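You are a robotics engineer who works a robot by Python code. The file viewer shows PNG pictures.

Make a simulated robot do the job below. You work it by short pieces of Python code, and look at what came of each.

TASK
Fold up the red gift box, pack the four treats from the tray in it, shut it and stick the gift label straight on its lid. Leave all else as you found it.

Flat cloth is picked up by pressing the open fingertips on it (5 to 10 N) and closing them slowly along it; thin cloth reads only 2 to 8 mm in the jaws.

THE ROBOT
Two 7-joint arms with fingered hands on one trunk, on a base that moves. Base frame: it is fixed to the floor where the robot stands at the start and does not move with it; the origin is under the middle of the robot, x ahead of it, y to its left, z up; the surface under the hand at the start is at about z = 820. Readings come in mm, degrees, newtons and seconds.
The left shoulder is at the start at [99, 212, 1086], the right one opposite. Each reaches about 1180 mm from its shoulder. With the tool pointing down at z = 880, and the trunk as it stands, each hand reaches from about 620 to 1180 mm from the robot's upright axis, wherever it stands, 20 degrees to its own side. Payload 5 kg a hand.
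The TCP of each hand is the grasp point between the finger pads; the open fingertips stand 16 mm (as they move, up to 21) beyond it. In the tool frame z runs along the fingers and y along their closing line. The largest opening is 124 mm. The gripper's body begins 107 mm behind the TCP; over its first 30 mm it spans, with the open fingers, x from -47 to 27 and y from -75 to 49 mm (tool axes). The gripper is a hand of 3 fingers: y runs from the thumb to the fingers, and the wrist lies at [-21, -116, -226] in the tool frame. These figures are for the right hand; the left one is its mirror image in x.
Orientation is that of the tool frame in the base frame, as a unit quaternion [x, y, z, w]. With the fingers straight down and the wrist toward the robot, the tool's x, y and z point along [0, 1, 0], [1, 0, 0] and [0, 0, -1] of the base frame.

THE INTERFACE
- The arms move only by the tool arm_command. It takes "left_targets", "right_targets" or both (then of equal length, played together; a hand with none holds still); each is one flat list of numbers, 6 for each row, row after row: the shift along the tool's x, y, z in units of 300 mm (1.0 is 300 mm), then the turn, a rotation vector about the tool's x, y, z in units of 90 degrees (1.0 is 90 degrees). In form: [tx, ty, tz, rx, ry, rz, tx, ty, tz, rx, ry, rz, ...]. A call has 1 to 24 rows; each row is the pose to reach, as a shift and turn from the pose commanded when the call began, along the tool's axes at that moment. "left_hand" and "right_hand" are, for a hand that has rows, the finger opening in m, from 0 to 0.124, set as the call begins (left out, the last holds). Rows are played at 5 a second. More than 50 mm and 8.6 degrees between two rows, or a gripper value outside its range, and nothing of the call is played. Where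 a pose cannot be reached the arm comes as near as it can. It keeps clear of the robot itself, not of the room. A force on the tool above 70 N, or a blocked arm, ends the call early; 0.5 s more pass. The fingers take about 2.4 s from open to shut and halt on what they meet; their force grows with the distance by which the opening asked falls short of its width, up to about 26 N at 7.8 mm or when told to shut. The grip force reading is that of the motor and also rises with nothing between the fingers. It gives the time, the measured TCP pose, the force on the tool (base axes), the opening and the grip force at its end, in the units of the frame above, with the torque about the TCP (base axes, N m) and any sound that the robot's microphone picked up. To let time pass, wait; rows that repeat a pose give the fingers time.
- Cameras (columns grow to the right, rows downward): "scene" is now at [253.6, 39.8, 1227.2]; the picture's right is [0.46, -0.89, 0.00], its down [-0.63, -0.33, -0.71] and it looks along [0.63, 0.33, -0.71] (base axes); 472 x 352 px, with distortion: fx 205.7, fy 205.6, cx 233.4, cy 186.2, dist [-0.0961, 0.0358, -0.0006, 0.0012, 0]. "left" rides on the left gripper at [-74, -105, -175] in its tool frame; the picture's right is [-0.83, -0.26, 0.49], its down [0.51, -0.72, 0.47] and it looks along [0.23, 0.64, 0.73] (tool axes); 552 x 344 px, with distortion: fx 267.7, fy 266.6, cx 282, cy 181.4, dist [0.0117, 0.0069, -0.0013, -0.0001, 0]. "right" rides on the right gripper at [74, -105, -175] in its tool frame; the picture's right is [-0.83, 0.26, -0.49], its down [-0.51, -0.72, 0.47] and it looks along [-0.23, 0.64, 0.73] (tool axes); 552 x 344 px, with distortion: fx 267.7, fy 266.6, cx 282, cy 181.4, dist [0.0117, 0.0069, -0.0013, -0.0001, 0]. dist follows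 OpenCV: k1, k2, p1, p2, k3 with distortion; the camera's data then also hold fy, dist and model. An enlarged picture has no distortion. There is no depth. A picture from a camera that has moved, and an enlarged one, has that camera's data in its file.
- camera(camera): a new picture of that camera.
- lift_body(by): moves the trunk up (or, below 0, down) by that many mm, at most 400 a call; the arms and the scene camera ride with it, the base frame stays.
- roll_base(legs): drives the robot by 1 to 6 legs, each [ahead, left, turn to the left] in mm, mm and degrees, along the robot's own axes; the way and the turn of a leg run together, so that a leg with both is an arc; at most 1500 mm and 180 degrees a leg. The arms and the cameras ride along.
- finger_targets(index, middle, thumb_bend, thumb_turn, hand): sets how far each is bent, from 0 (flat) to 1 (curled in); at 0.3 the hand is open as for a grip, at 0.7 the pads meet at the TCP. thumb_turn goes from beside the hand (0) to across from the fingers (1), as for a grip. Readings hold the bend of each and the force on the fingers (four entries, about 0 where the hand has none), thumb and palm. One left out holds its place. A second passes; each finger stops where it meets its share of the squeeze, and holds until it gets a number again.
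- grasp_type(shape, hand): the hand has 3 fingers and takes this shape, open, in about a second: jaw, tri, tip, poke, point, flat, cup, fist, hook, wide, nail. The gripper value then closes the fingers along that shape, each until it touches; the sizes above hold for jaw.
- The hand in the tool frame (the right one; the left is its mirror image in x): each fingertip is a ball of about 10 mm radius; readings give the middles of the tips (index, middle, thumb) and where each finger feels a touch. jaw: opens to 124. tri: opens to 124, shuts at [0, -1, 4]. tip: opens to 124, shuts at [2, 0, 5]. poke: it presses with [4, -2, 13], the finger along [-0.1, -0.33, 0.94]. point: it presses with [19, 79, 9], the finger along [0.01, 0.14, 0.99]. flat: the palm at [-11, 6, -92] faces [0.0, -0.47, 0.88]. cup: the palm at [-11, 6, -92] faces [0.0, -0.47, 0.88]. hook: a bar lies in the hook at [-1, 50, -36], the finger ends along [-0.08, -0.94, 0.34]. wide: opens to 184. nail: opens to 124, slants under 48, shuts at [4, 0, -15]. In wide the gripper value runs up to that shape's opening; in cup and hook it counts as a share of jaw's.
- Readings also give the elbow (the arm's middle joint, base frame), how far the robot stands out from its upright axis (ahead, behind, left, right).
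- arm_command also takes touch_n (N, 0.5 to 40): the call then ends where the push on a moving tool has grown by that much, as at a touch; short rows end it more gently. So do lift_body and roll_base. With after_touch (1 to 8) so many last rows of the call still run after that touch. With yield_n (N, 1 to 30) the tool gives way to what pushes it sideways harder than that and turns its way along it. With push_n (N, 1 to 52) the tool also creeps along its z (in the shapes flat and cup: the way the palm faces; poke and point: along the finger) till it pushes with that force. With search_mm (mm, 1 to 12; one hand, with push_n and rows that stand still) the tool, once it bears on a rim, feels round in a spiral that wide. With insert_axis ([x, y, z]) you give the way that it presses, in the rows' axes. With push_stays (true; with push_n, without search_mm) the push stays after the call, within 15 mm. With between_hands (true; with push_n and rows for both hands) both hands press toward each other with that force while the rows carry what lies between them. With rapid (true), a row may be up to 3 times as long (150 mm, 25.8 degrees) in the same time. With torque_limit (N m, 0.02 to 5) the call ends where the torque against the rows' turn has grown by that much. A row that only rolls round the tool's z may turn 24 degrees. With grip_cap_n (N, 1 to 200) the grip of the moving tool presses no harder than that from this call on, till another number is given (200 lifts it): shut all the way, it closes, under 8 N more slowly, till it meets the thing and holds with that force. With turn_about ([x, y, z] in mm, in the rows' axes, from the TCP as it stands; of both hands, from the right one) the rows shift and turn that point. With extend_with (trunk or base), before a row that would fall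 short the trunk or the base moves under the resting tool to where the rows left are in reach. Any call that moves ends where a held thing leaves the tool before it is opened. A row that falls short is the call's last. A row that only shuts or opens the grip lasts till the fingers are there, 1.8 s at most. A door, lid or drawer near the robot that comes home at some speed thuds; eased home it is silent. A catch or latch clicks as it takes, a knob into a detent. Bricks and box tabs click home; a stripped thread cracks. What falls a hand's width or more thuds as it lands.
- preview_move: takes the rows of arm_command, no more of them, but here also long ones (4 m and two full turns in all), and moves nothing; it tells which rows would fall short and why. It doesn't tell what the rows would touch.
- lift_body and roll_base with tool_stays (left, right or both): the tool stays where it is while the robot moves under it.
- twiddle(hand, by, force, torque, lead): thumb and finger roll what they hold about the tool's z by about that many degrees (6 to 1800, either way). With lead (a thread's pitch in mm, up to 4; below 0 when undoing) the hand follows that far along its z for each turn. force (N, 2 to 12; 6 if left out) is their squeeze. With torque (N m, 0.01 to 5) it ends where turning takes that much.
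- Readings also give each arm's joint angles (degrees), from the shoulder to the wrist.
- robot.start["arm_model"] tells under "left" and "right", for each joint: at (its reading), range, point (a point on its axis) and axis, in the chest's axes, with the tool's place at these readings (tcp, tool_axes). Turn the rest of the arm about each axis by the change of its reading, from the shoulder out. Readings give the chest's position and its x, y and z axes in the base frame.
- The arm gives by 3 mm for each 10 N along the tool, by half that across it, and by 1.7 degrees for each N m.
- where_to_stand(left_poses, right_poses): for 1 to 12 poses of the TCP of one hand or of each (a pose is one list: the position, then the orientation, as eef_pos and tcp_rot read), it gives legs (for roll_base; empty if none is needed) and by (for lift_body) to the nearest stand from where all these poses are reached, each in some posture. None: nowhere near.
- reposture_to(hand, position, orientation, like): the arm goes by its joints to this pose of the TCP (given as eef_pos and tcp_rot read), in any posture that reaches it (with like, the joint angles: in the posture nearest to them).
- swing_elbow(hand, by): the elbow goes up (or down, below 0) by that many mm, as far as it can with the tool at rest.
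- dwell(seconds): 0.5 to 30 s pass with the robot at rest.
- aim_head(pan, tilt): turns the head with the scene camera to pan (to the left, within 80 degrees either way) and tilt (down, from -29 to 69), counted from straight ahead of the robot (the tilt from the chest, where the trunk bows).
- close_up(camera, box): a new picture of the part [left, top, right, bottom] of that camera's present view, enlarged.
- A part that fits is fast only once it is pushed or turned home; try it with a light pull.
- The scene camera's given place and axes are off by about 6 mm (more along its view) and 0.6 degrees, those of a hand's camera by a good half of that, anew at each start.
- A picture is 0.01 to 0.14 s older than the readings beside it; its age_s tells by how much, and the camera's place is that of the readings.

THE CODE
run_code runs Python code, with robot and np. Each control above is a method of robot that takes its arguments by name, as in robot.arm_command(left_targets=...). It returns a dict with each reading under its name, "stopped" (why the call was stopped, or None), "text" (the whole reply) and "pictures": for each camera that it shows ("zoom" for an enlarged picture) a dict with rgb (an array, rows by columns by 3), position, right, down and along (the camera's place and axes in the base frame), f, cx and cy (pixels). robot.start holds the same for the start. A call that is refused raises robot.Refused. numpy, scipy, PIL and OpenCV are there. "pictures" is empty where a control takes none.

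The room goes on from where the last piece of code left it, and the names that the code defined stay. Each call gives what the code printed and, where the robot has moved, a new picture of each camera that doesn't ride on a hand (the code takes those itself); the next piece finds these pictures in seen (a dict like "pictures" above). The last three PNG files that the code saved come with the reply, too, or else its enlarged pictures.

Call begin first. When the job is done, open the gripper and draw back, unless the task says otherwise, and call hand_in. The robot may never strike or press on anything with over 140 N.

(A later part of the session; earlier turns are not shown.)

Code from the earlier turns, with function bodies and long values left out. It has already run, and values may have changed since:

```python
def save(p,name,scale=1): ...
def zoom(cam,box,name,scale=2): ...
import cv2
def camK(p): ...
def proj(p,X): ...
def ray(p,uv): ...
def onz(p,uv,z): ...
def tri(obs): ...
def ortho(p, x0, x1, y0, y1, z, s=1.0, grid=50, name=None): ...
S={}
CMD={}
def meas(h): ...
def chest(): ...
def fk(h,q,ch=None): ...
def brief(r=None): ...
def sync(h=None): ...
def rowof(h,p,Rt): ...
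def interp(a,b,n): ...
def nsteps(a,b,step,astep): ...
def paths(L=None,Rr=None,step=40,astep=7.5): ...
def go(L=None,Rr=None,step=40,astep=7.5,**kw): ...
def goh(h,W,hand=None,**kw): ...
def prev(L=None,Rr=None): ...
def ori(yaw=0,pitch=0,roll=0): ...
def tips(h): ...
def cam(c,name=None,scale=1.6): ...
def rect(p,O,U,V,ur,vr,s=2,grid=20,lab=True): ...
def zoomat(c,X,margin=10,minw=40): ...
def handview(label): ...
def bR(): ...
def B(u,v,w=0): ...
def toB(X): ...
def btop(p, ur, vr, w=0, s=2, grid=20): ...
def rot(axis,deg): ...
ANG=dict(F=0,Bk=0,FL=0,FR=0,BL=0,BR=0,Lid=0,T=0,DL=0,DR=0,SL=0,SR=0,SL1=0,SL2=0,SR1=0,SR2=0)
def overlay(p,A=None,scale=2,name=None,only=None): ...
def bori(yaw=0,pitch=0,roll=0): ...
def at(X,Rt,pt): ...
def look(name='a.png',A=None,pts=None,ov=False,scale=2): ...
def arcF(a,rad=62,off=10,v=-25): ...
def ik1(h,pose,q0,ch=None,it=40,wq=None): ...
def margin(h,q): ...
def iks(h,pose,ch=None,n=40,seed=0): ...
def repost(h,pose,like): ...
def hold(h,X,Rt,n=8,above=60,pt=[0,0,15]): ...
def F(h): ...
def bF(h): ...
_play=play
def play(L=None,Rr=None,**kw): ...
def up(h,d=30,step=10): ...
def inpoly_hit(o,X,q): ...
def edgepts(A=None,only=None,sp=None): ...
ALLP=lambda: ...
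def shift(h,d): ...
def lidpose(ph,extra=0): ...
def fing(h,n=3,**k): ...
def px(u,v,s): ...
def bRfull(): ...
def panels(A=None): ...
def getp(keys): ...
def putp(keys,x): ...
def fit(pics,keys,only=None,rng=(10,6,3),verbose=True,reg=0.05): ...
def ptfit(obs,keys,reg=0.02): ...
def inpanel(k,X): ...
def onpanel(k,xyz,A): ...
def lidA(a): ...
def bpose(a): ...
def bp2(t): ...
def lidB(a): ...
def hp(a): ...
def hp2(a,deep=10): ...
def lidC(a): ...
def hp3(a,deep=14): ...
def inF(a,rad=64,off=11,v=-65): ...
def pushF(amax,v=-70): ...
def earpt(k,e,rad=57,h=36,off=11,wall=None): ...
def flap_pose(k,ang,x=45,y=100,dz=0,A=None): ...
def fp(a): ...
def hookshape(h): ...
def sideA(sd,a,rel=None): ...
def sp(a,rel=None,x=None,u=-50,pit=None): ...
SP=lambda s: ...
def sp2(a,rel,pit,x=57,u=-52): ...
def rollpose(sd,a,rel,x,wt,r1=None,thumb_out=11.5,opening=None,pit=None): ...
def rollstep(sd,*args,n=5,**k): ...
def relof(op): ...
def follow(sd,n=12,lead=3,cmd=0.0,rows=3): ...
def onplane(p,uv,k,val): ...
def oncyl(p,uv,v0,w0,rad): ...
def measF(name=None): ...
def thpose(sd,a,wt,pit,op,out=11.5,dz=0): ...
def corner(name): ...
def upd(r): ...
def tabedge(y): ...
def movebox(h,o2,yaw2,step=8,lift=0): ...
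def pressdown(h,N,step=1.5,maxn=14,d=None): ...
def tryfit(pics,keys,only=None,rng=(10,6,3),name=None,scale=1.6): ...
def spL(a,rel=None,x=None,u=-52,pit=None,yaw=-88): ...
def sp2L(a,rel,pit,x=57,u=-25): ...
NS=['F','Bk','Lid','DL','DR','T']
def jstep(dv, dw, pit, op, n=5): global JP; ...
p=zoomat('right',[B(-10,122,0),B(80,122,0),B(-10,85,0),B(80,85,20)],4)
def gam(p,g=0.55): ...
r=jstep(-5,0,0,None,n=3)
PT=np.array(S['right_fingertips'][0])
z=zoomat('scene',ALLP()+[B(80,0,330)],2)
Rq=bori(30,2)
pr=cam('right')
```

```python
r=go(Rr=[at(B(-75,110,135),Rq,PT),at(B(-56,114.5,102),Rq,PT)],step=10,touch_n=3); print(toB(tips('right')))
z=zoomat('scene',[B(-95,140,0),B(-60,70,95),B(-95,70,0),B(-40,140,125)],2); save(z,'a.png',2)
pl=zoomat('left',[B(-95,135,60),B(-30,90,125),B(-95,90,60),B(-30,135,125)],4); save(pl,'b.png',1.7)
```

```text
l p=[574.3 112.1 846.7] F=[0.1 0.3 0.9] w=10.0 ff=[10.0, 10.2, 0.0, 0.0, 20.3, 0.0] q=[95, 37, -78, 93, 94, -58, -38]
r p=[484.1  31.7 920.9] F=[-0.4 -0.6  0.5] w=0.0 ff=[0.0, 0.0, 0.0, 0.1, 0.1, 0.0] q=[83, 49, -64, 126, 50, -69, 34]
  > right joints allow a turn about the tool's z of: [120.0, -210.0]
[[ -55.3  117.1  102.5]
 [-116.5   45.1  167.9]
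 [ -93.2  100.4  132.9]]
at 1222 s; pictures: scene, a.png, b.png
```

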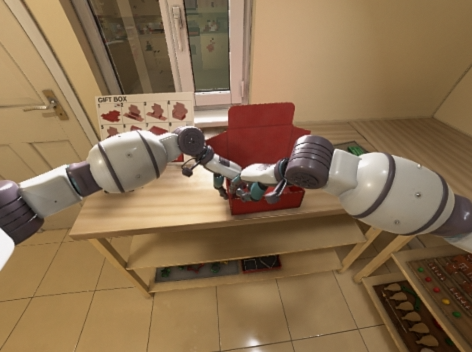

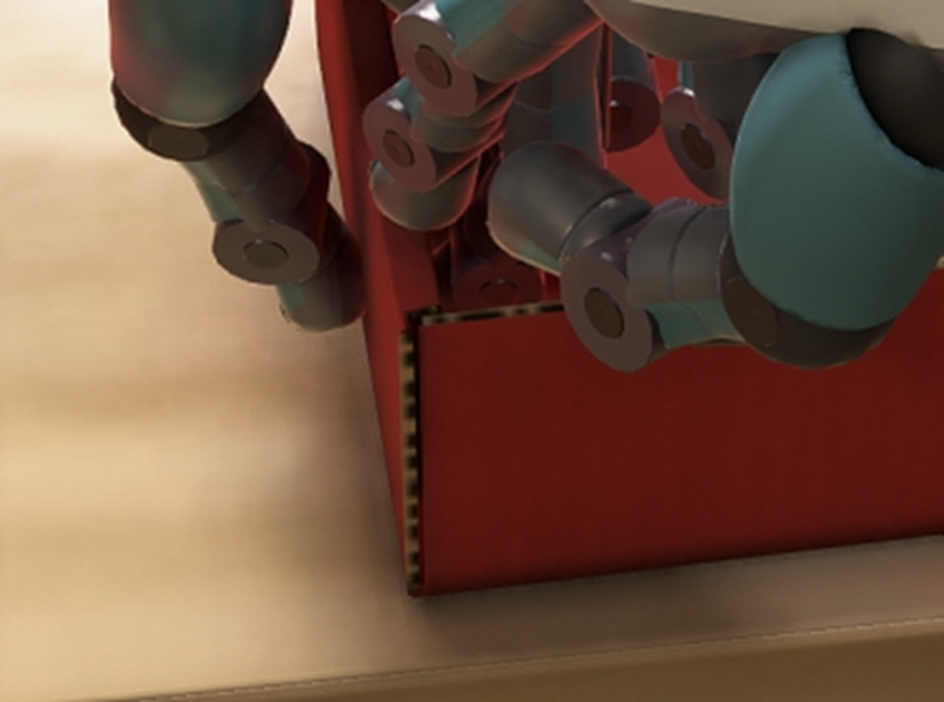

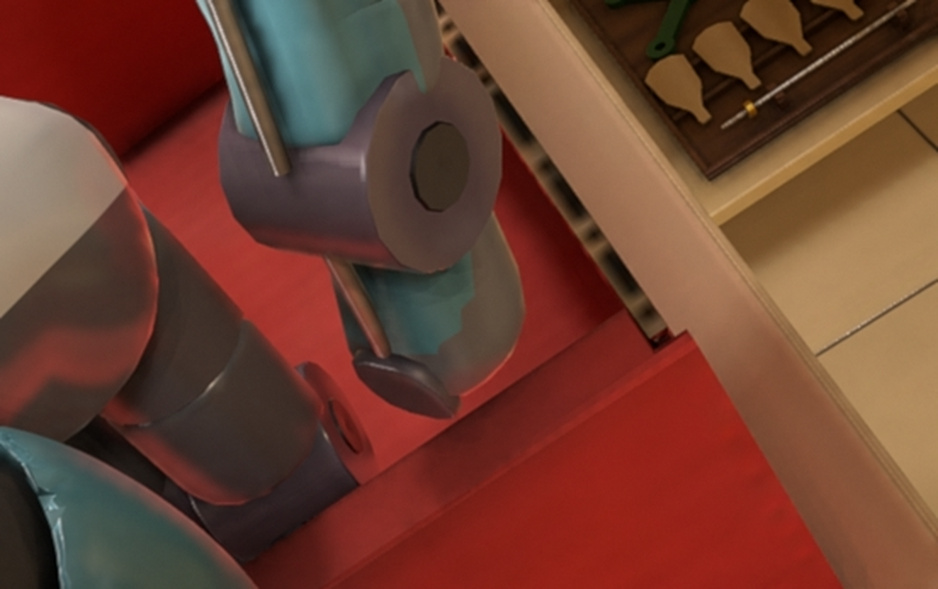

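```python
go(Rr=shift('right',[0,1.5,-2]),step=3,quiet=True)
r=go(Rr=shift('right',[0,0,-12]),step=1.5,touch_n=2.5,quiet=True); print(toB(tips('right')[0]),bF('right'))
def touchpt(h,i=0):
    t=S.get(h+'_touch'); p,Rt=meas(h)
    try:
        if isinstance(t,str): t=eval(t.replace('-,','None,').replace('-]','None]'))
        return toB(p+Rt.apply(t[i]))
    except Exception as e: return str(t)
print(touchpt('right'))
z=zoomat('scene',[B(-95,140,0),B(-60,70,95),B(-95,70,0),B(-40,140,125)],2); save(z,'a.png',2)
pl=zoomat('left',[B(-95,135,60),B(-30,90,125),B(-95,90,60),B(-30,135,125)],4); save(pl,'b.png',1.7)
```

```text
STOPPED stopped in row 7 (right hand): the force on the tool changed by as much as was asked; the commanded pose now lies on the row's line, as far along as the tool got
[-56.8 118.4  93.7] [-0.2 -0.4  2.1]
[-56.7 116.8  85.6]
at 1225 s; pictures: scene, a.png, b.png
```

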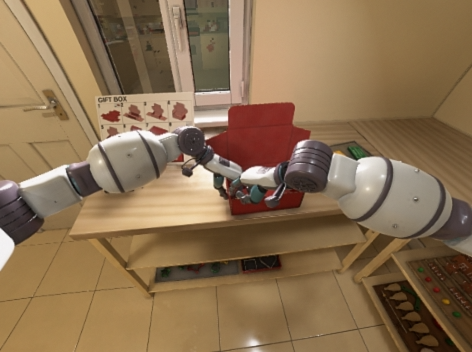

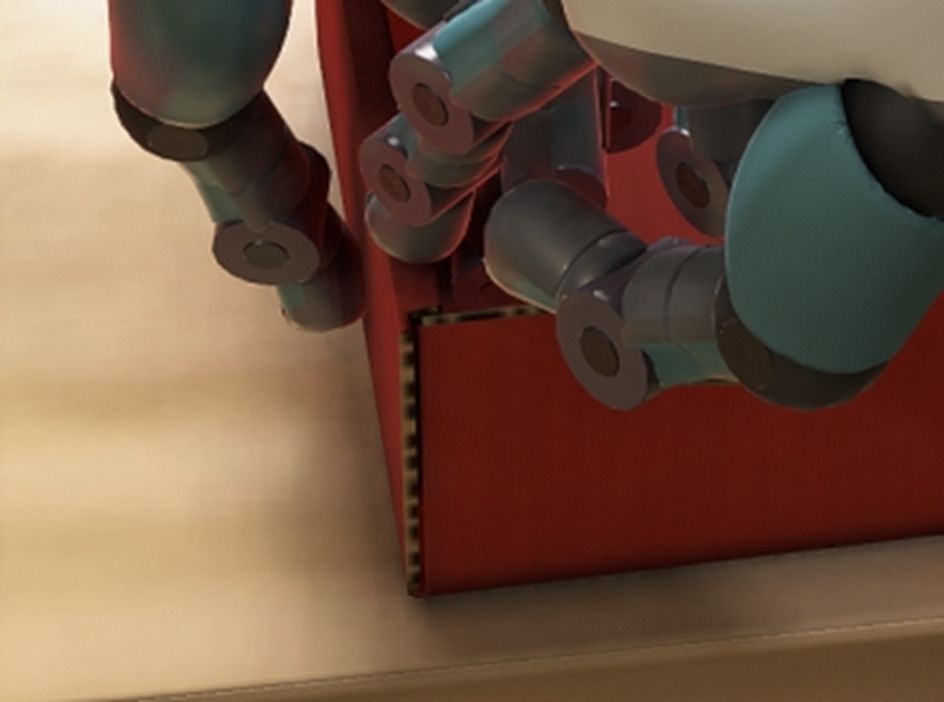

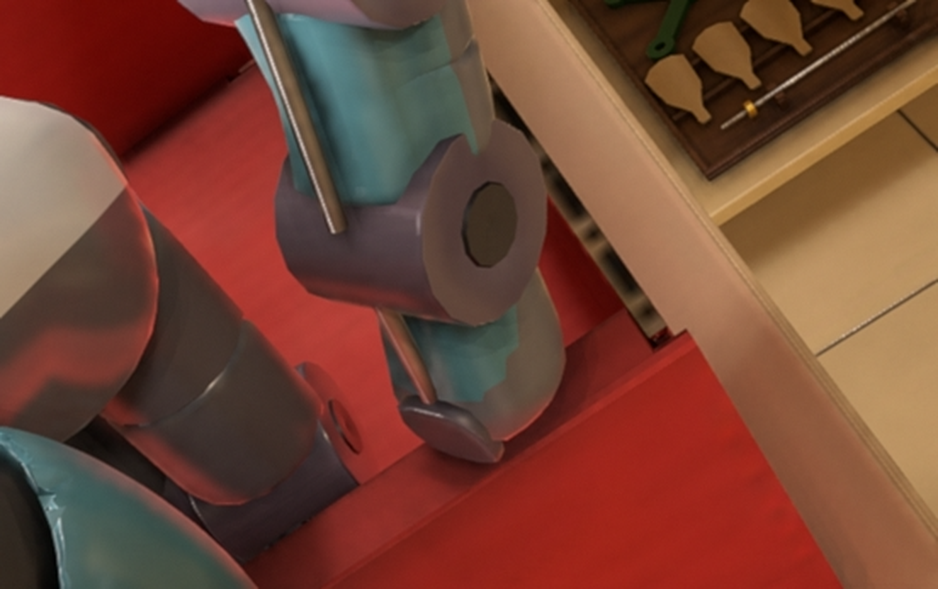

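```python
for i in range(18):
    tgt=(CMD['right'][0]+[0,0,-2.5],CMD['right'][1]); a=np.concatenate([rowof('right',*x) for x in [tgt]*3]).tolist()
    r=upd(robot.arm_command(right_targets=a)); CMD['right']=tgt
    print(i,bF('right'),bF('left'),toB(tips('right'))[0].round(1),S['left_gripper_width'],r['stopped'])
    if F('right')[2]>35 or r['stopped'] or 'click' in r['text']: break
z=zoomat('scene',[B(-95,140,0),B(-60,70,95),B(-95,70,0),B(-40,140,125)],2); save(z,'a.png',2)
pl=zoomat('left',[B(-95,135,60),B(-30,90,125),B(-95,90,60),B(-30,135,125)],4); save(pl,'b.png',1.7)
```

```text
0 [-1.6 -0.   3.9] [ 0.9 -0.6 -0.1] [-56.  118.1  94. ] 10.0 None
1 [-1.7  0.1  5.1] [ 1.   0.4 -0.5] [-55.6 117.3  93.8] 10.0 None
2 [-0.9 -0.5  7.5] [ 2.8 -0.2 -0.5] [-55.7 117.7  92.8] 10.0 None
3 [-2.1 -1.5 11.6] [1.6 1.1 0.8] [-55.1 119.4  91.9] 10.1 None
4 [-2.4 -2.6 13.3] [2.1 0.6 0.3] [-53.9 120.6  92. ] 10.1 None
5 [-1.3 -2.1 15.5] [ 2.   1.5 -0.2] [-55.3 120.3  92.5] 10.1 None
6 [-2.  -1.6 18.5] [ 2.6 -1.  -0.2] [-54.6 119.6  90.2] 10.0 None
   # 1231.2 ['heard: click, click']
7 [-1.6 -2.  20.3] [ 3.1  0.7 -0.3] [-55.5 121.1  89.7] 9.6 None
at 1231 s; pictures: scene, a.png, b.png
```

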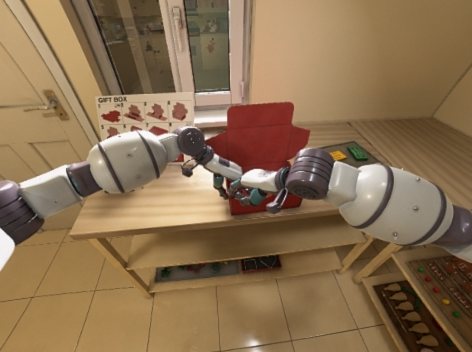

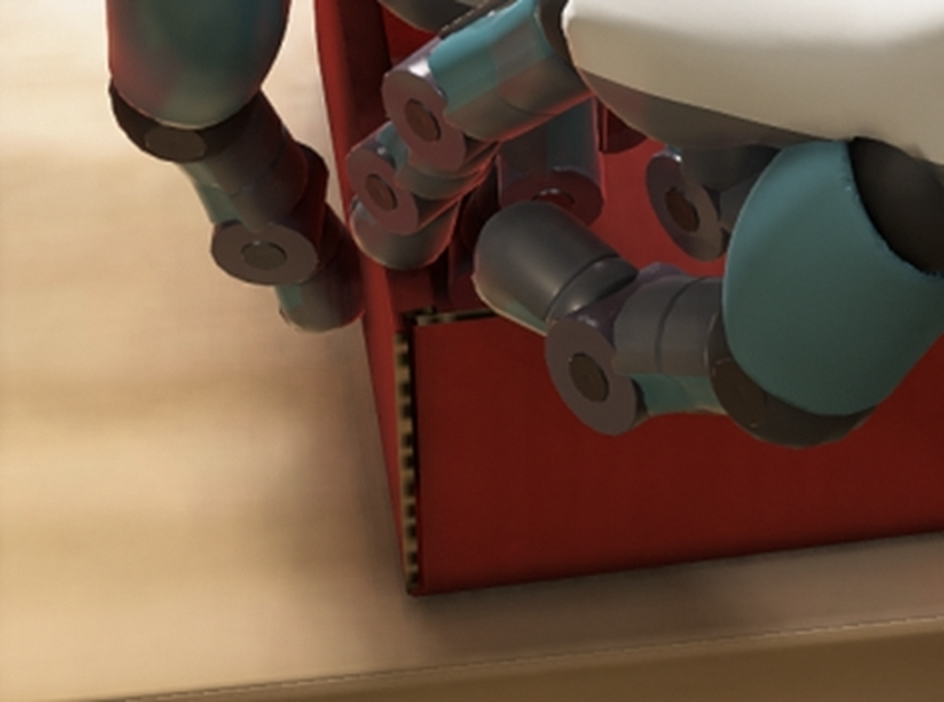

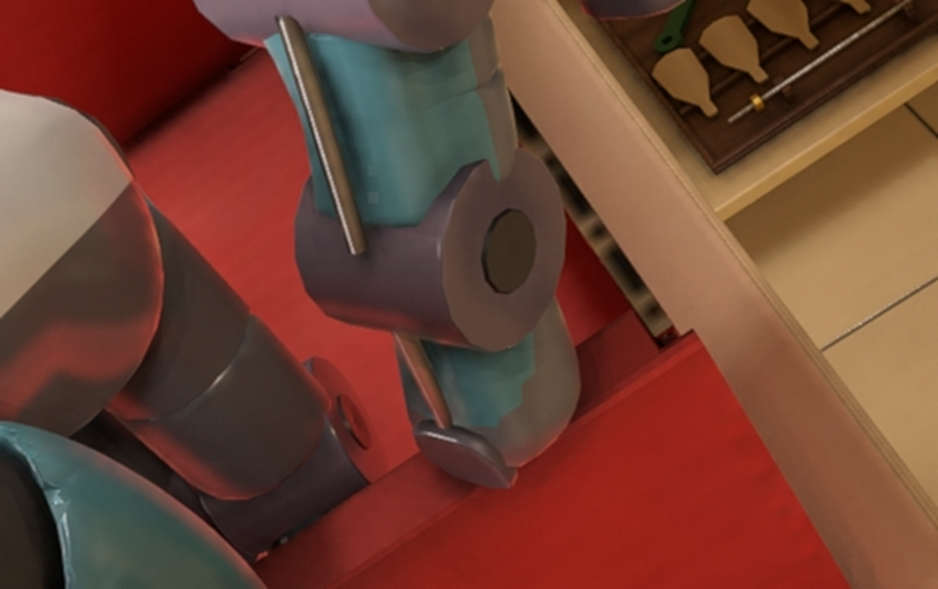

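```python
go(Rr=(CMD['right'][0]+[0,0,45],CMD['right'][1]),step=8,quiet=True)
up('right',35)
go(Rr=[(B(-150,-60,200),bori(30,5)),(B(-150,-230,230),bori(10,5))],step=30,quiet=True)
sync('left')
r=play(L=[CMD['left']]*7,lh=0.036,quiet=True)
up('left',120,15)
go(L=(B(-60,270,200),bori(-70,15)),step=30,quiet=True)
ANG.update({'SL':90,'SL1':90,'SL2':90,'FL':90,'BL':90})
z=zoomat('scene',ALLP()+[B(80,0,330)],2); fit([z],['x','y','yaw','F','Bk','Lid','DL','DR','T'],only=NS,rng=(8,4,3)); save(z,'a.png',2)
z=zoomat('scene',[B(-90,140,0),B(-90,-140,0),B(90,140,100),B(90,-140,100)],2); save(gam(z,0.7),'b.png',2)
pr=cam('right','c.png')
```

```text
{'x': 609.6, 'y': -2.9, 'yaw': 13.8, 'F': 91.0, 'Bk': 87.6, 'Lid': 0.1, 'DL': 2.8, 'DR': -3.8, 'T': 3.7} n 315 med 0.08
at 1244 s; pictures: scene, a.png, b.png, c.png
```

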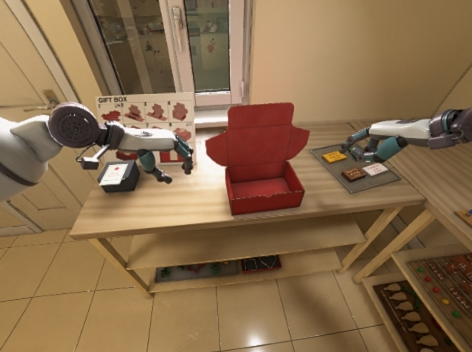

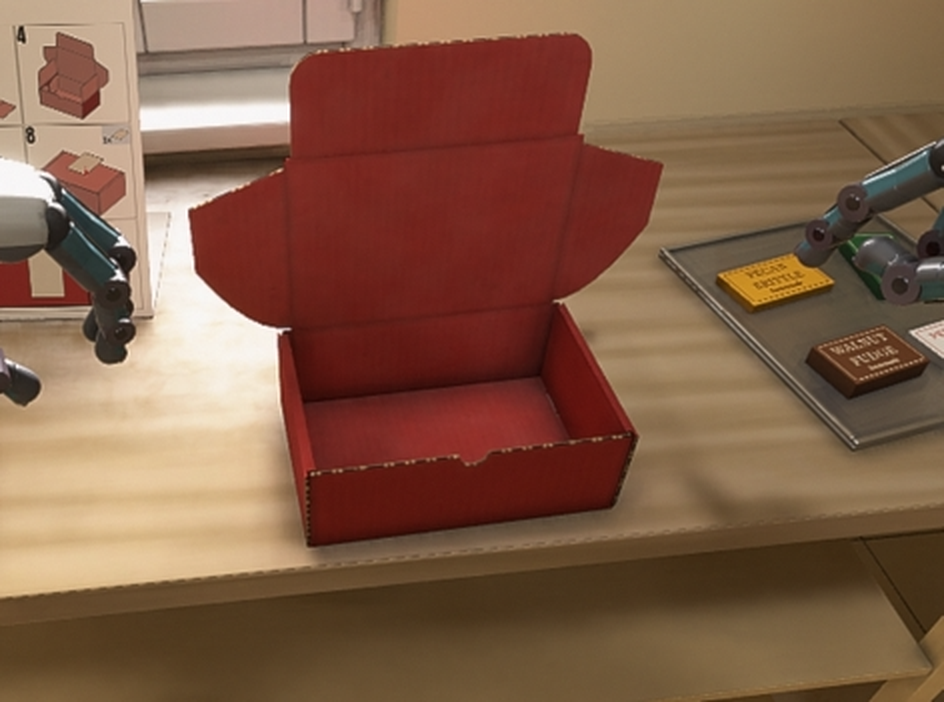

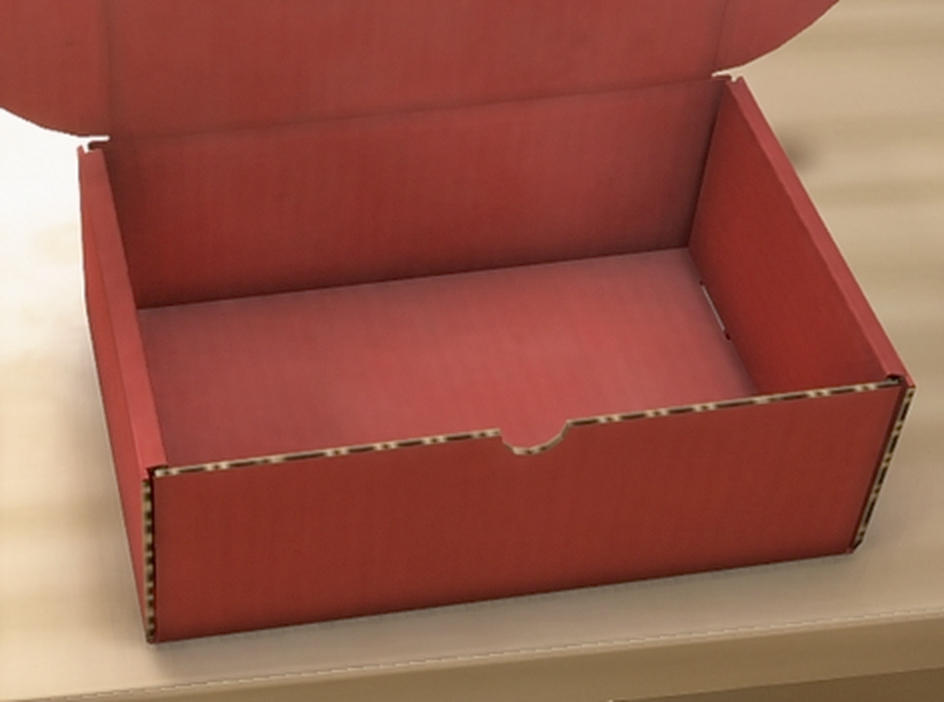

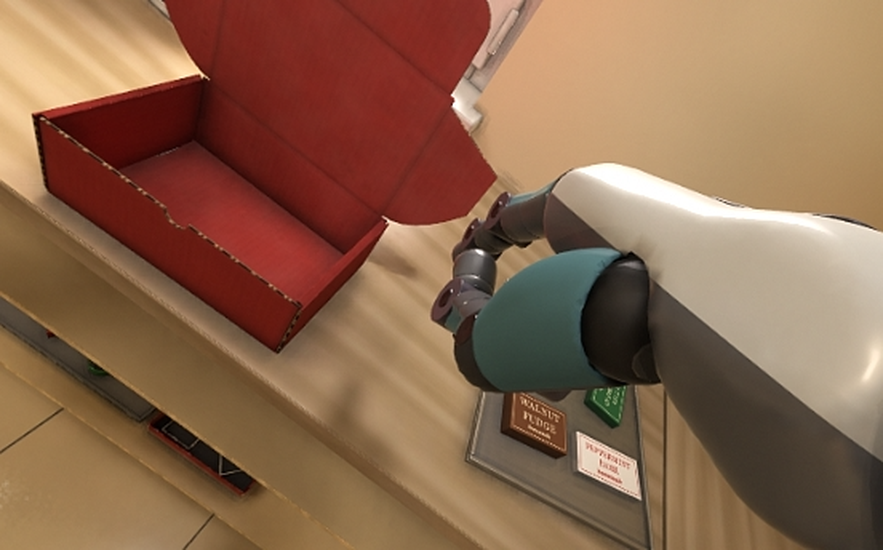

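```python
upd(robot.grasp_type(shape='jaw',hand='right'))
W=(np.array([640,-520,1080.]),ori(0,-5))
t=prev(Rr=W)
if 'every row' in t: go(Rr=W,step=35,quiet=True)
upd(robot.aim_head(pan=-30,tilt=30))
TR=[[960,-240,821],[640,-340,821],[700,-620,821],[1000,-560,850]]
zs=zoomat('scene',TR,2); save(zs,'a.png',2)
pr=cam('right','b.png')
zr=zoomat('right',TR,2); save(zr,'c.png',1.7)
print(zs['position'],zr['position'])
```

```text
every row is in reach
[  81.3    3.6 1414.4] [ 549.5 -448.3 1261.5]
at 1248 s; pictures: scene, a.png, b.png, c.png
```

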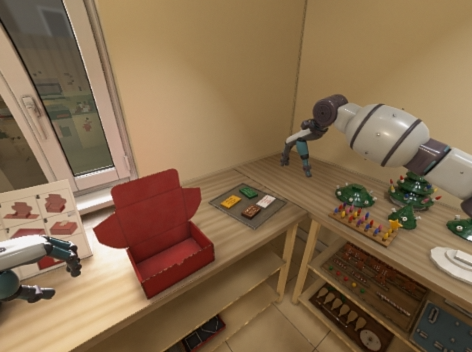

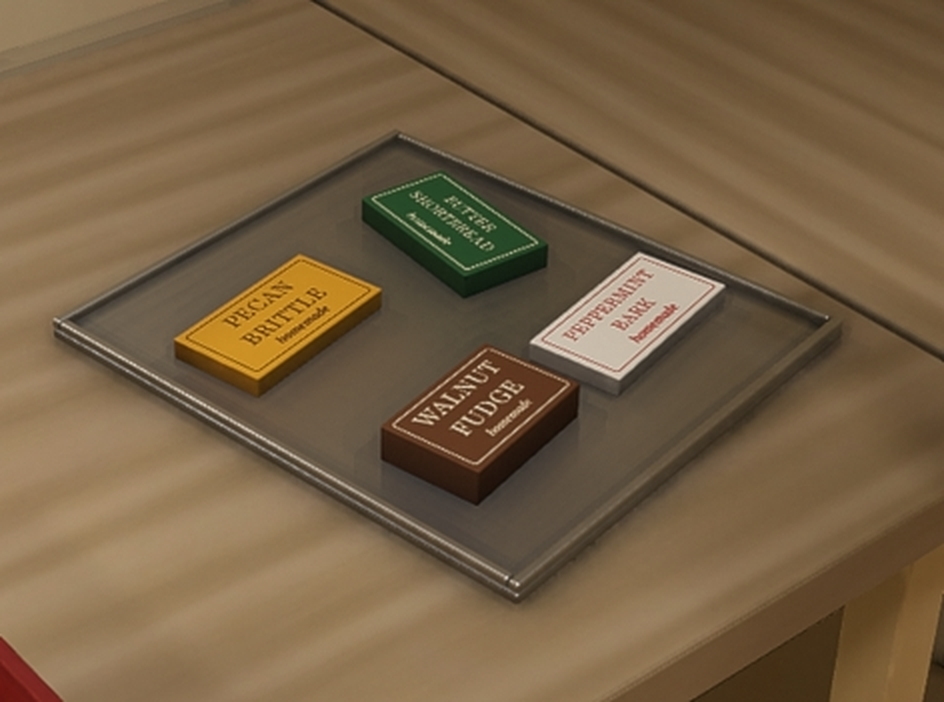

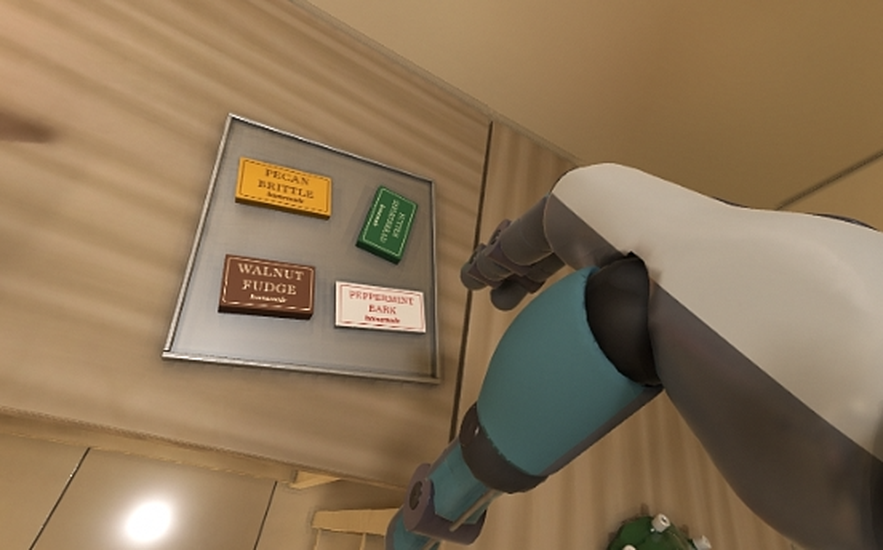

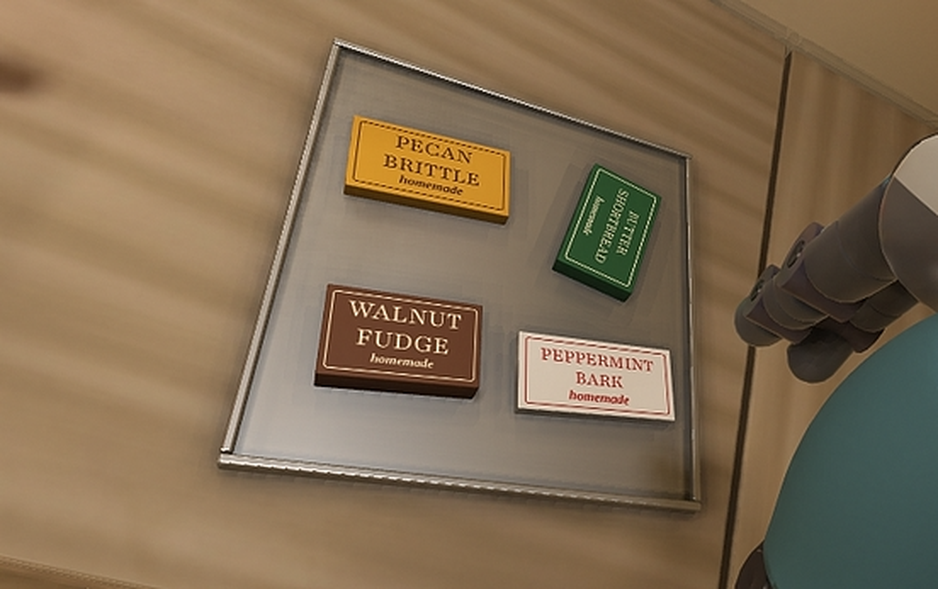

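```python
C={'yellow':([(175,338),(301,254),(382,289),(259,379)],[(355,115),(511,151),(508,215),(345,182)],(259,396),3),
'green':([(443,171),(548,246),(465,273),(362,199)],[(662,198),(629,290),(554,258),(596,164)],(465,297),2),
'white':([(529,342),(642,251),(726,285),(618,380)],[(518,331),(670,349),(674,420),(517,408)],(618,395),3),
'brown':([(381,425),(486,344),(579,386),(477,471)],[(328,284),(483,306),(479,387),(315,371)],(477,503),3)}
TT={}
for k,(a,b,bot,j) in C.items():
    X=np.array([tri([(zs,px(*u,2)),(zr,px(*v,1.7))])[0] for u,v in zip(a,b)])
    Pb=onz(zs,[px(*bot,2)],822.5)[0]; v=ray(zs,[px(*a[j],2)])[0]; o=np.array(zs['position'])
    t=np.linalg.norm(Pb[:2]-o[:2])/np.linalg.norm(v[:2]); h=(o+v*t)[2]-822.5
    Y=onz(zr,[px(*v,1.7) for v in b],822.5+h); Ys=onz(zs,[px(*v,2) for v in a],822.5+h)
    L=(Y[1]-Y[0]+Y[2]-Y[3])/2; Wd=(Y[0]-Y[3]+Y[1]-Y[2])/2
    TT[k]=dict(c=Y.mean(0),h=h,L=np.linalg.norm(L),W=np.linalg.norm(Wd),yaw=np.degrees(np.arctan2(-L[1],-L[0]))-90)
    print(k,'tri',X.mean(0).round(1),'h',round(h,1),'right',Y.mean(0).round(1),'scene',Ys.mean(0).round(1),'L,W',round(TT[k]['L'],1),round(TT[k]['W'],1),'yaw',round(TT[k]['yaw'],1),round(np.degrees(np.arctan2(Wd[1],Wd[0])),1))
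print(onz(zr,[px(*v,1.7) for v in[(336,39),(692,157),(700,503),(220,455)]],832).round())
```

```text
yellow tri [ 868.9 -348.2  831. ] h 10.1 right [ 867.7 -348.6  832.6] scene [ 866.5 -347.3  832.6] L,W 99.9 53.9 yaw 26.2 25.2
green tri [ 905.2 -468.   834.5] h 14.9 right [ 901.8 -468.2  837.4] scene [ 901.8 -465.7  837.4] L,W 92.7 55.5 yaw -84.0 -81.0
white tri [ 791.8 -508.6  832.6] h 8.9 right [ 791.9 -509.3  831.4] scene [ 794.1 -509.5  831.4] L,W 106.3 52.6 yaw 26.4 25.6
brown tri [ 747.4 -397.2  839.6] h 18.2 right [ 746.5 -397.5  840.7] scene [ 746.6 -396.2  840.7] L,W 85.5 53.7 yaw 25.8 25.5
[[ 916. -251.  832.]
 [1014. -497.  832.]
 [ 747. -605.  832.]
 [ 647. -358.  832.]]
at 1248 s; pictures: none, as the robot has not moved
```

```python
TT['green']['yaw']=8.0
for k in('yellow','white','brown'): TT[k]['yaw']=25.7
def pk(k,dz=0): 
    t=TT[k]; return (np.array([t['c'][0],t['c'][1],822.5+15+dz]),ori(t['yaw'],0))
poses=[pk(k) for k in TT]+[(B(0,0,18),bori(0,0)),(B(0,0,170),bori(0,0)),(B(0,0,45),bori(90,0)),(B(0,0,170),bori(90,0))]
r=robot.where_to_stand(right_poses=[np.r_[p,q.as_quat()].tolist() for p,q in poses]); print(r['text'])
for p in poses:
    t=robot.preview_move(right_targets=rowof('right',*p).tolist())['text']; print(p[0].round(),t.split('\n')[0][:200])
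print(S['robot x, y, heading'],S['stands out'],S['chest position'],S['trunk travel left (down, up)'])
```

```text
legs: [[150.0, -75.0, 0.0]]
by: 0.0
[ 868. -349.  838.] every row is in reach
[ 902. -468.  838.] every row is in reach
[ 792. -509.  838.] every row is in reach
[ 747. -397.  838.] every row is in reach
[610.  -3. 840.] every row is in reach
[610.  -3. 992.] every row is in reach
[610.  -3. 867.] every row is in reach
[610.  -3. 992.] every row is in reach
[-140.0, 33.4, 5.5] [825.0, 260.0, 725.0, 755.0] [-86.6, 35.8, 1248.7] [-433.0, 131.0]
at 1248 s; pictures: scene
```

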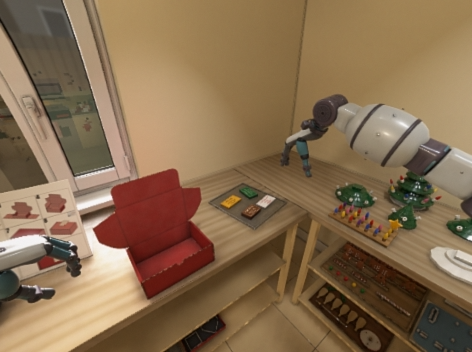

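```python
ps=cam('scene')
print('tree base',onz(ps,[(412,203),(355,200),(402,225),(365,228)],825).round())
print('elbow',S['right_elbow'])
go(L=(np.array([400,330,1080.]),ori(-40,10)),step=35,quiet=True)
go(Rr=(np.array([600,-330,1060.]),ori(20,0)),step=35,quiet=True)
print('elbow',S['right_elbow'])
z=zoom('scene',[320,130,472,250],'a.png',2)
```

```text
tree base [[  452. -1204.   825.]
 [  606.  -946.   825.]
 [  373.  -965.   825.]
 [  436.  -792.   825.]]
elbow [123.2, -619.5, 1198.2]
elbow [132.7, -613.4, 1185.2]
at 1251 s; pictures: scene, a.png
```

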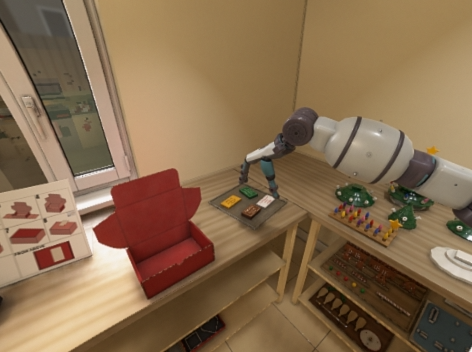

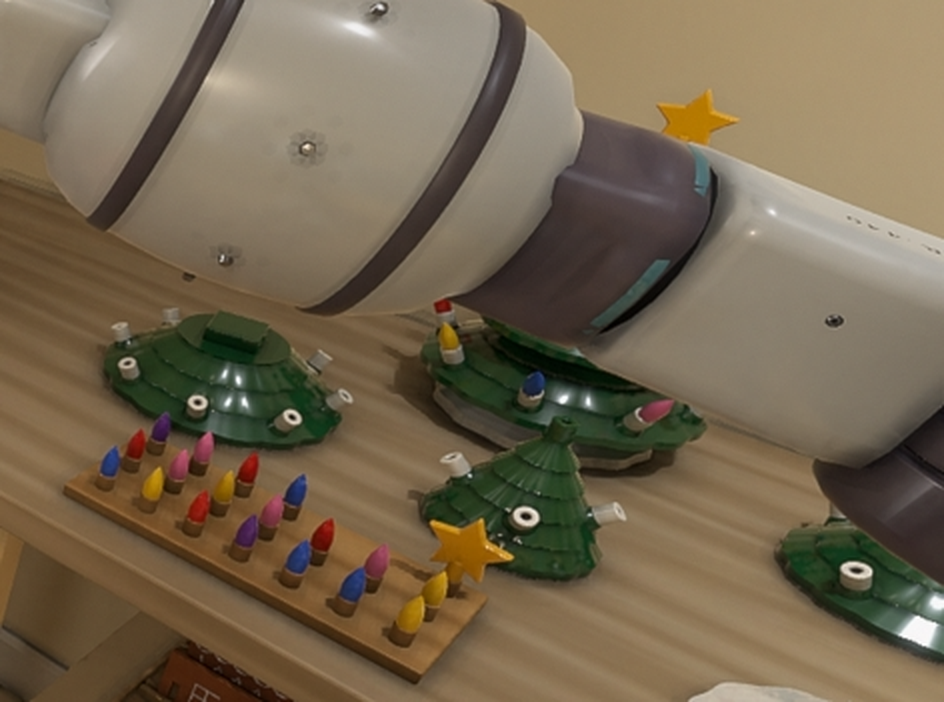

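```python
r=upd(robot.roll_base(legs=[[80,-15,0]])); sync(); brief(r); print(S['robot x, y, heading'])
W=pk('white',110)
t=prev(Rr=W)
if 'every row' in t:
    go(Rr=W,rh=0.074,step=30,quiet=True); play(Rr=[CMD['right']]*4)
print(S['right_fingertips'])
def tcorners(k,z=None):
    t=TT[k]; a=np.radians(t['yaw']); e=np.array([np.cos(a),np.sin(a),0]); n=np.array([-e[1],e[0],0]); c=np.array([t['c'][0],t['c'][1],822.5+t['h']])
    l,w=(t['W'],t['L']) if k=='green' else (t['L'],t['W'])
    return np.array([c+e*w/2+n*l/2,c+e*w/2-n*l/2,c-e*w/2-n*l/2,c-e*w/2+n*l/2])
def tover(p,name,scale=1.6,ks=None):
    im=cv2.resize(p['rgb'],None,fx=scale,fy=scale,interpolation=cv2.INTER_CUBIC)
    for k in (ks or TT):
        uv=(proj(p,tcorners(k))+0.5)*scale-0.5; cv2.polylines(im,[np.round(uv*16).astype(np.int32)],True,(0,255,255),1,cv2.LINE_AA,4)
    save(im,name)
pr=cam('right'); tover(pr,'b.png')
zs=zoomat('scene',TR,2); tover(zs,'a.png',2)
```

```text
l p=[ 482.8  322.  1080.2] F=[-0.5  0.5  0.5] w=37.8 ff=[0.1, 0.0, 0.0, 0.0, 0.1, 0.0] q=[97, 83, -62, 133, 90, -51, 6]
r p=[ 678.7 -339.7 1061.5] F=[-0.1 -0.1  0.3] w=121.7 ff=[0.0, 0.0, 0.1, 0.0, 0.0, 0.0] q=[88, 76, -49, 110, 76, -68, 17]
[-60.8, 22.9, 5.1]
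every row is in reach
l p=[ 483.4  322.5 1081.3] F=[ 0.7  0.6 -0.4] w=37.8 ff=[0.0, 0.1, 0.0, 0.0, 0.0, 0.0] q=[97, 83, -62, 133, 90, -51, 6]
r p=[ 793.5 -507.3  944. ] F=[ 0.6 -0.2 -0.2] w=74.3 ff=[0.0, 0.0, 0.0, 0.1, 0.0, 0.0] q=[84, 67, -50, 74, 89, -60, -22]
  > right joints allow a turn about the tool's z of: [190.0, -70.0]
[[7.8, 46.0, 4.8], [-14.9, 46.8, 5.0], [-0.3, -48.1, 4.8]]
at 1256 s; pictures: scene, b.png, a.png
```

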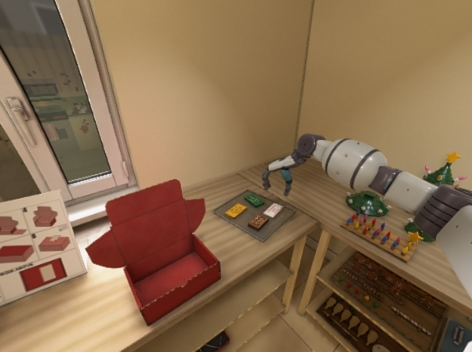

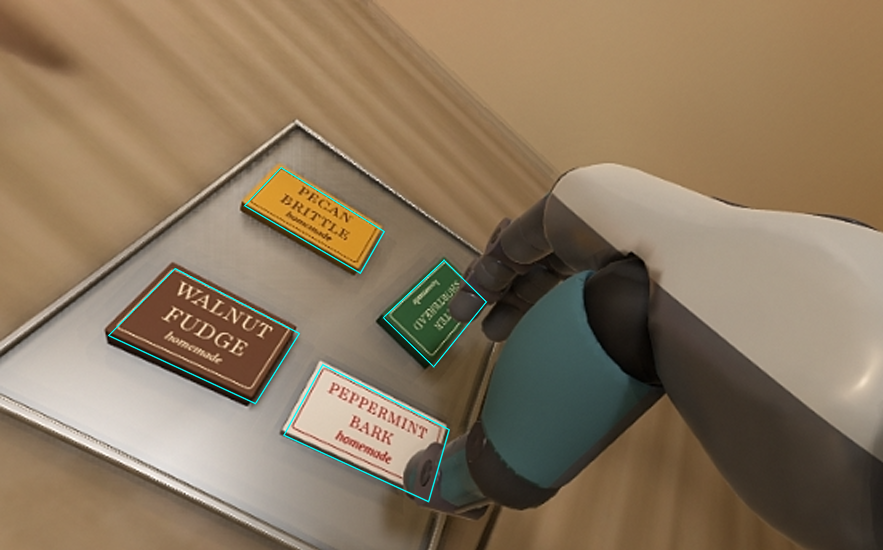

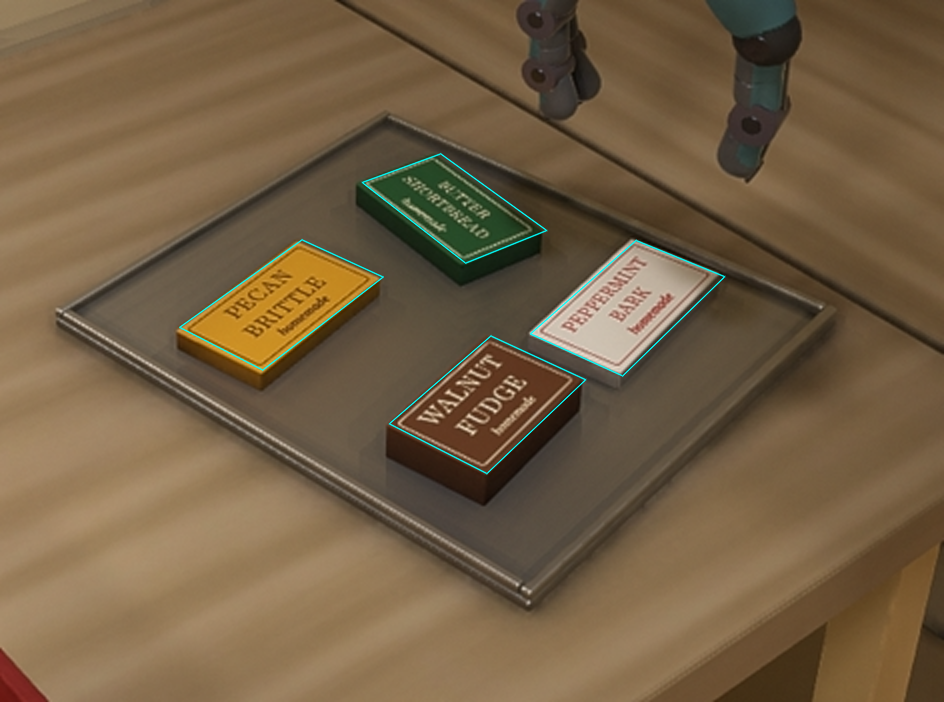

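```python
def pick(k,op,cap=10,floor=True):
    p,Rt=pk(k)
    go(Rr=(p+[0,0,22],Rt),rh=op/1000,step=20,quiet=True)
    r=go(Rr=(p+[0,0,-8],Rt),step=3,touch_n=2.5,quiet=True); print('touch z',meas('right')[0],F('right'),S['right_finger forces'])
    if not floor:
        go(Rr=(meas('right')[0]+[0,0,2.0],Rt),step=3,quiet=True); r=play(Rr=[CMD['right']]*8,rh=0.0,grip_cap_n=cap,quiet=True)
    else: r=play(Rr=[CMD['right']]*8,rh=0.0,grip_cap_n=cap,push_n=2.5,quiet=True)
    print('grip',meas('right')[0],S['right_gripper_width'],S['right_gripper_force'],S['right_finger forces'],F('right'),S['right_touch'])
    TT[k]['zpick']=meas('right')[0][2]
    sync('right'); r=go(Rr=(CMD['right'][0]+[0,0,30],Rt),step=6,quiet=True); upd(robot.dwell(seconds=0.6))
    print('lift',meas('right')[0],S['right_gripper_width'],S['right_finger forces'],S['right_mean force'])
    zs=zoomat('scene',[p+[70,70,70],p+[-70,-70,-20],p+[70,-70,70],p+[-70,70,-20]],2); save(zs,'a.png',2); cam('right','b.png')
pick('white',68)
```

```text
STOPPED stopped in row 9 (right hand): the force on the tool changed by as much as was asked; the commanded pose now lies on the row's line, as far along as the tool got
touch z [ 791.1 -510.3  842.8] [ 0.3 -0.7  0.4] [0.0, 0.0, 0.0, 0.1, 0.2, 0.1]
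grip [ 791.1 -510.   843.2] 43.6 9.7 [8.3, 4.2, 0.0, 0.0, 10.4, 0.0] [ 0.9 -0.6  2.3] [[9.6, 24.7, 7.6], [-15.7, 22.9, 6.1], [0.1, -29.6, 5.7]]
lift [ 792.2 -509.9  870.5] 43.4 [6.3, 4.1, 0.0, 0.0, 10.0, 0.1] [0.09, 0.14, -0.54]
at 1264 s; pictures: scene, a.png, b.png
```

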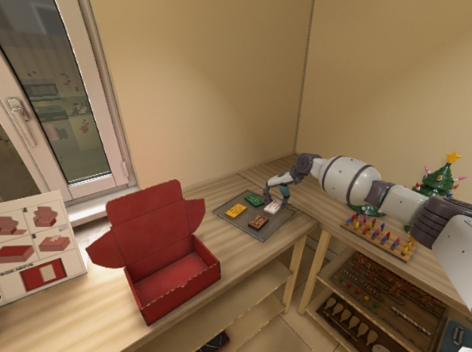

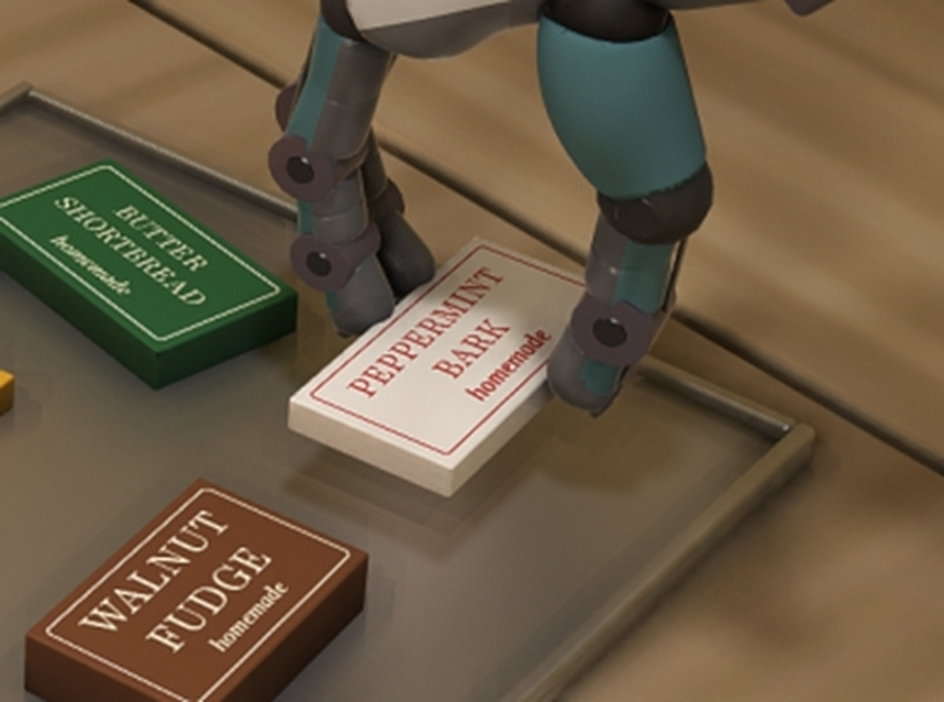

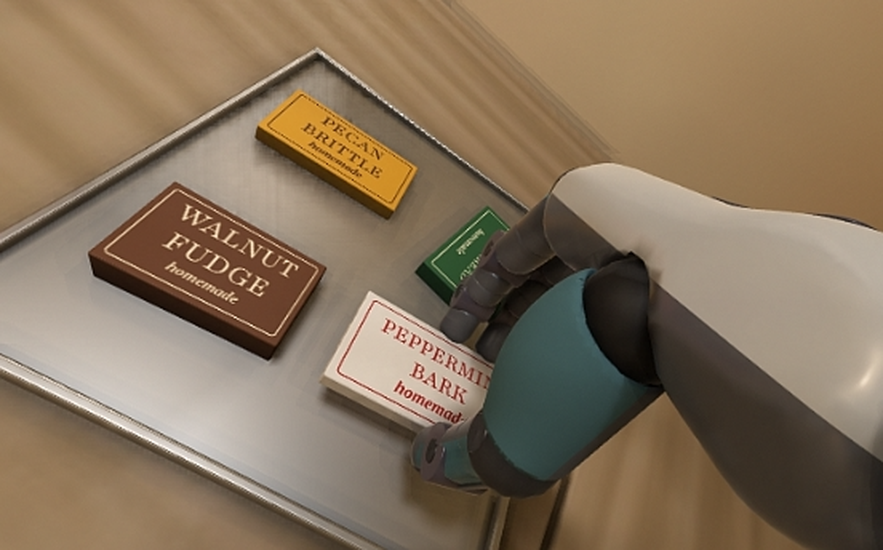

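```python
def carry(yawrel=0,u=3,v=0):
    p,Rt=CMD['right']
    W=[(np.array([p[0]-15,p[1]+5,965.]),Rt),(B(-15,-295,145),bori(yawrel*0.3+3,0)),(B(u-10,v,140),bori(yawrel,0))]
    t=prev(Rr=W+[(B(u,v,20),bori(yawrel,0))])
    if 'every row' in t: r=go(Rr=W,step=25,quiet=True); print(S['right_gripper_width'],S['right_finger forces'])
carry()
upd(robot.aim_head(pan=-12,tilt=42))
z=zoomat('scene',ALLP()+[B(80,0,330)],2); fit([z],['x','y','yaw','F','Bk','Lid'],only=NS,rng=(10,6,3)); overlay(z,None,2,'a.png')
pr=cam('right'); tryfit([pr],['x','y','yaw'],only=['F','Bk','SL','IL','Lid','DL','base'],name='b.png');
```

```text
every row is in reach
43.8 [5.9, 4.5, 0.0, 0.1, 10.1, 0.0]
{'x': 607.2, 'y': -3.1, 'yaw': 13.7, 'F': 93.3, 'Bk': 87.1, 'Lid': 0.6} n 247 med 0.32
{'x': 612.4, 'y': -4.6, 'yaw': 13.0} n 234 med 0.33
  offset in box frame [ 4.6 -2.7  0. ]
at 1271 s; pictures: scene, a.png, b.png
```

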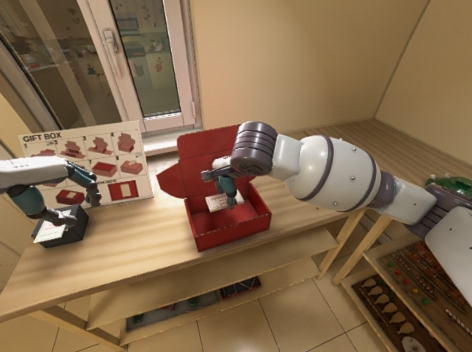

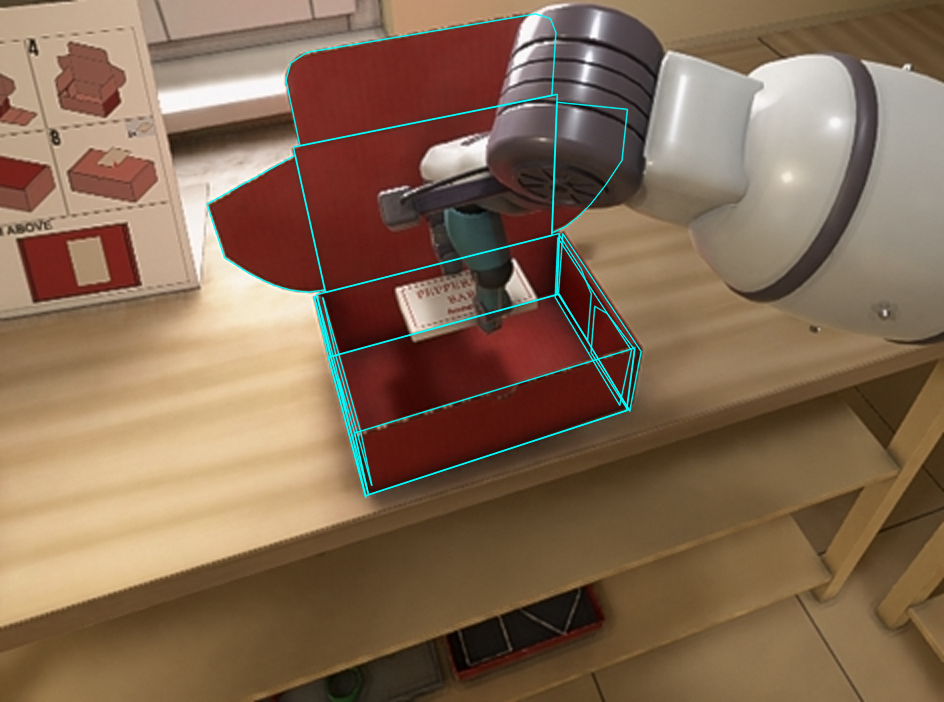

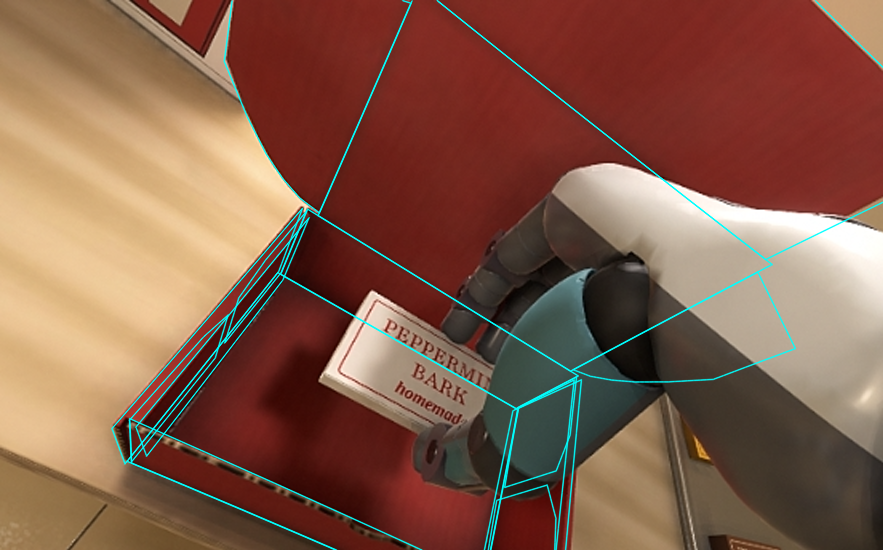

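```python
ANG['F']=91
def place(k,wexp,op,yawrel=0,u=8,v=-3):
    Rt=bori(yawrel,0)
    r=go(Rr=[(B(u,v,125),Rt),(B(u,v,wexp+14),Rt)],step=8,touch_n=3,quiet=True)
    print('above',toB(meas('right')[0]),S['right_finger forces'],bF('right'))
    if r['stopped']: return r
    r=go(Rr=(B(u,v,wexp-6),Rt),step=2,touch_n=2,quiet=True); print('down',toB(meas('right')[0]),S['right_finger forces'],bF('right'))
    cam('right','b.png'); return r
r=place('white',18,62)
z=zoomat('scene',[B(-90,140,0),B(-90,-140,0),B(90,140,100),B(90,-140,100)],2); save(gam(z,0.7),'a.png',2)
```

```text
above [ 5.8 -2.3 31.1] [6.0, 4.4, 0.1, 0.1, 9.9, 0.0] [-0.1  0.7 -0.4]
STOPPED stopped in row 9 (right hand): the force on the tool changed by as much as was asked; the commanded pose now lies on the row's line, as far along as the tool got
down [ 6.5 -3.9 17.8] [5.9, 4.6, 0.0, 0.0, 10.3, 0.0] [0.7 0.8 0.4]
at 1279 s; pictures: scene, b.png, a.png
```

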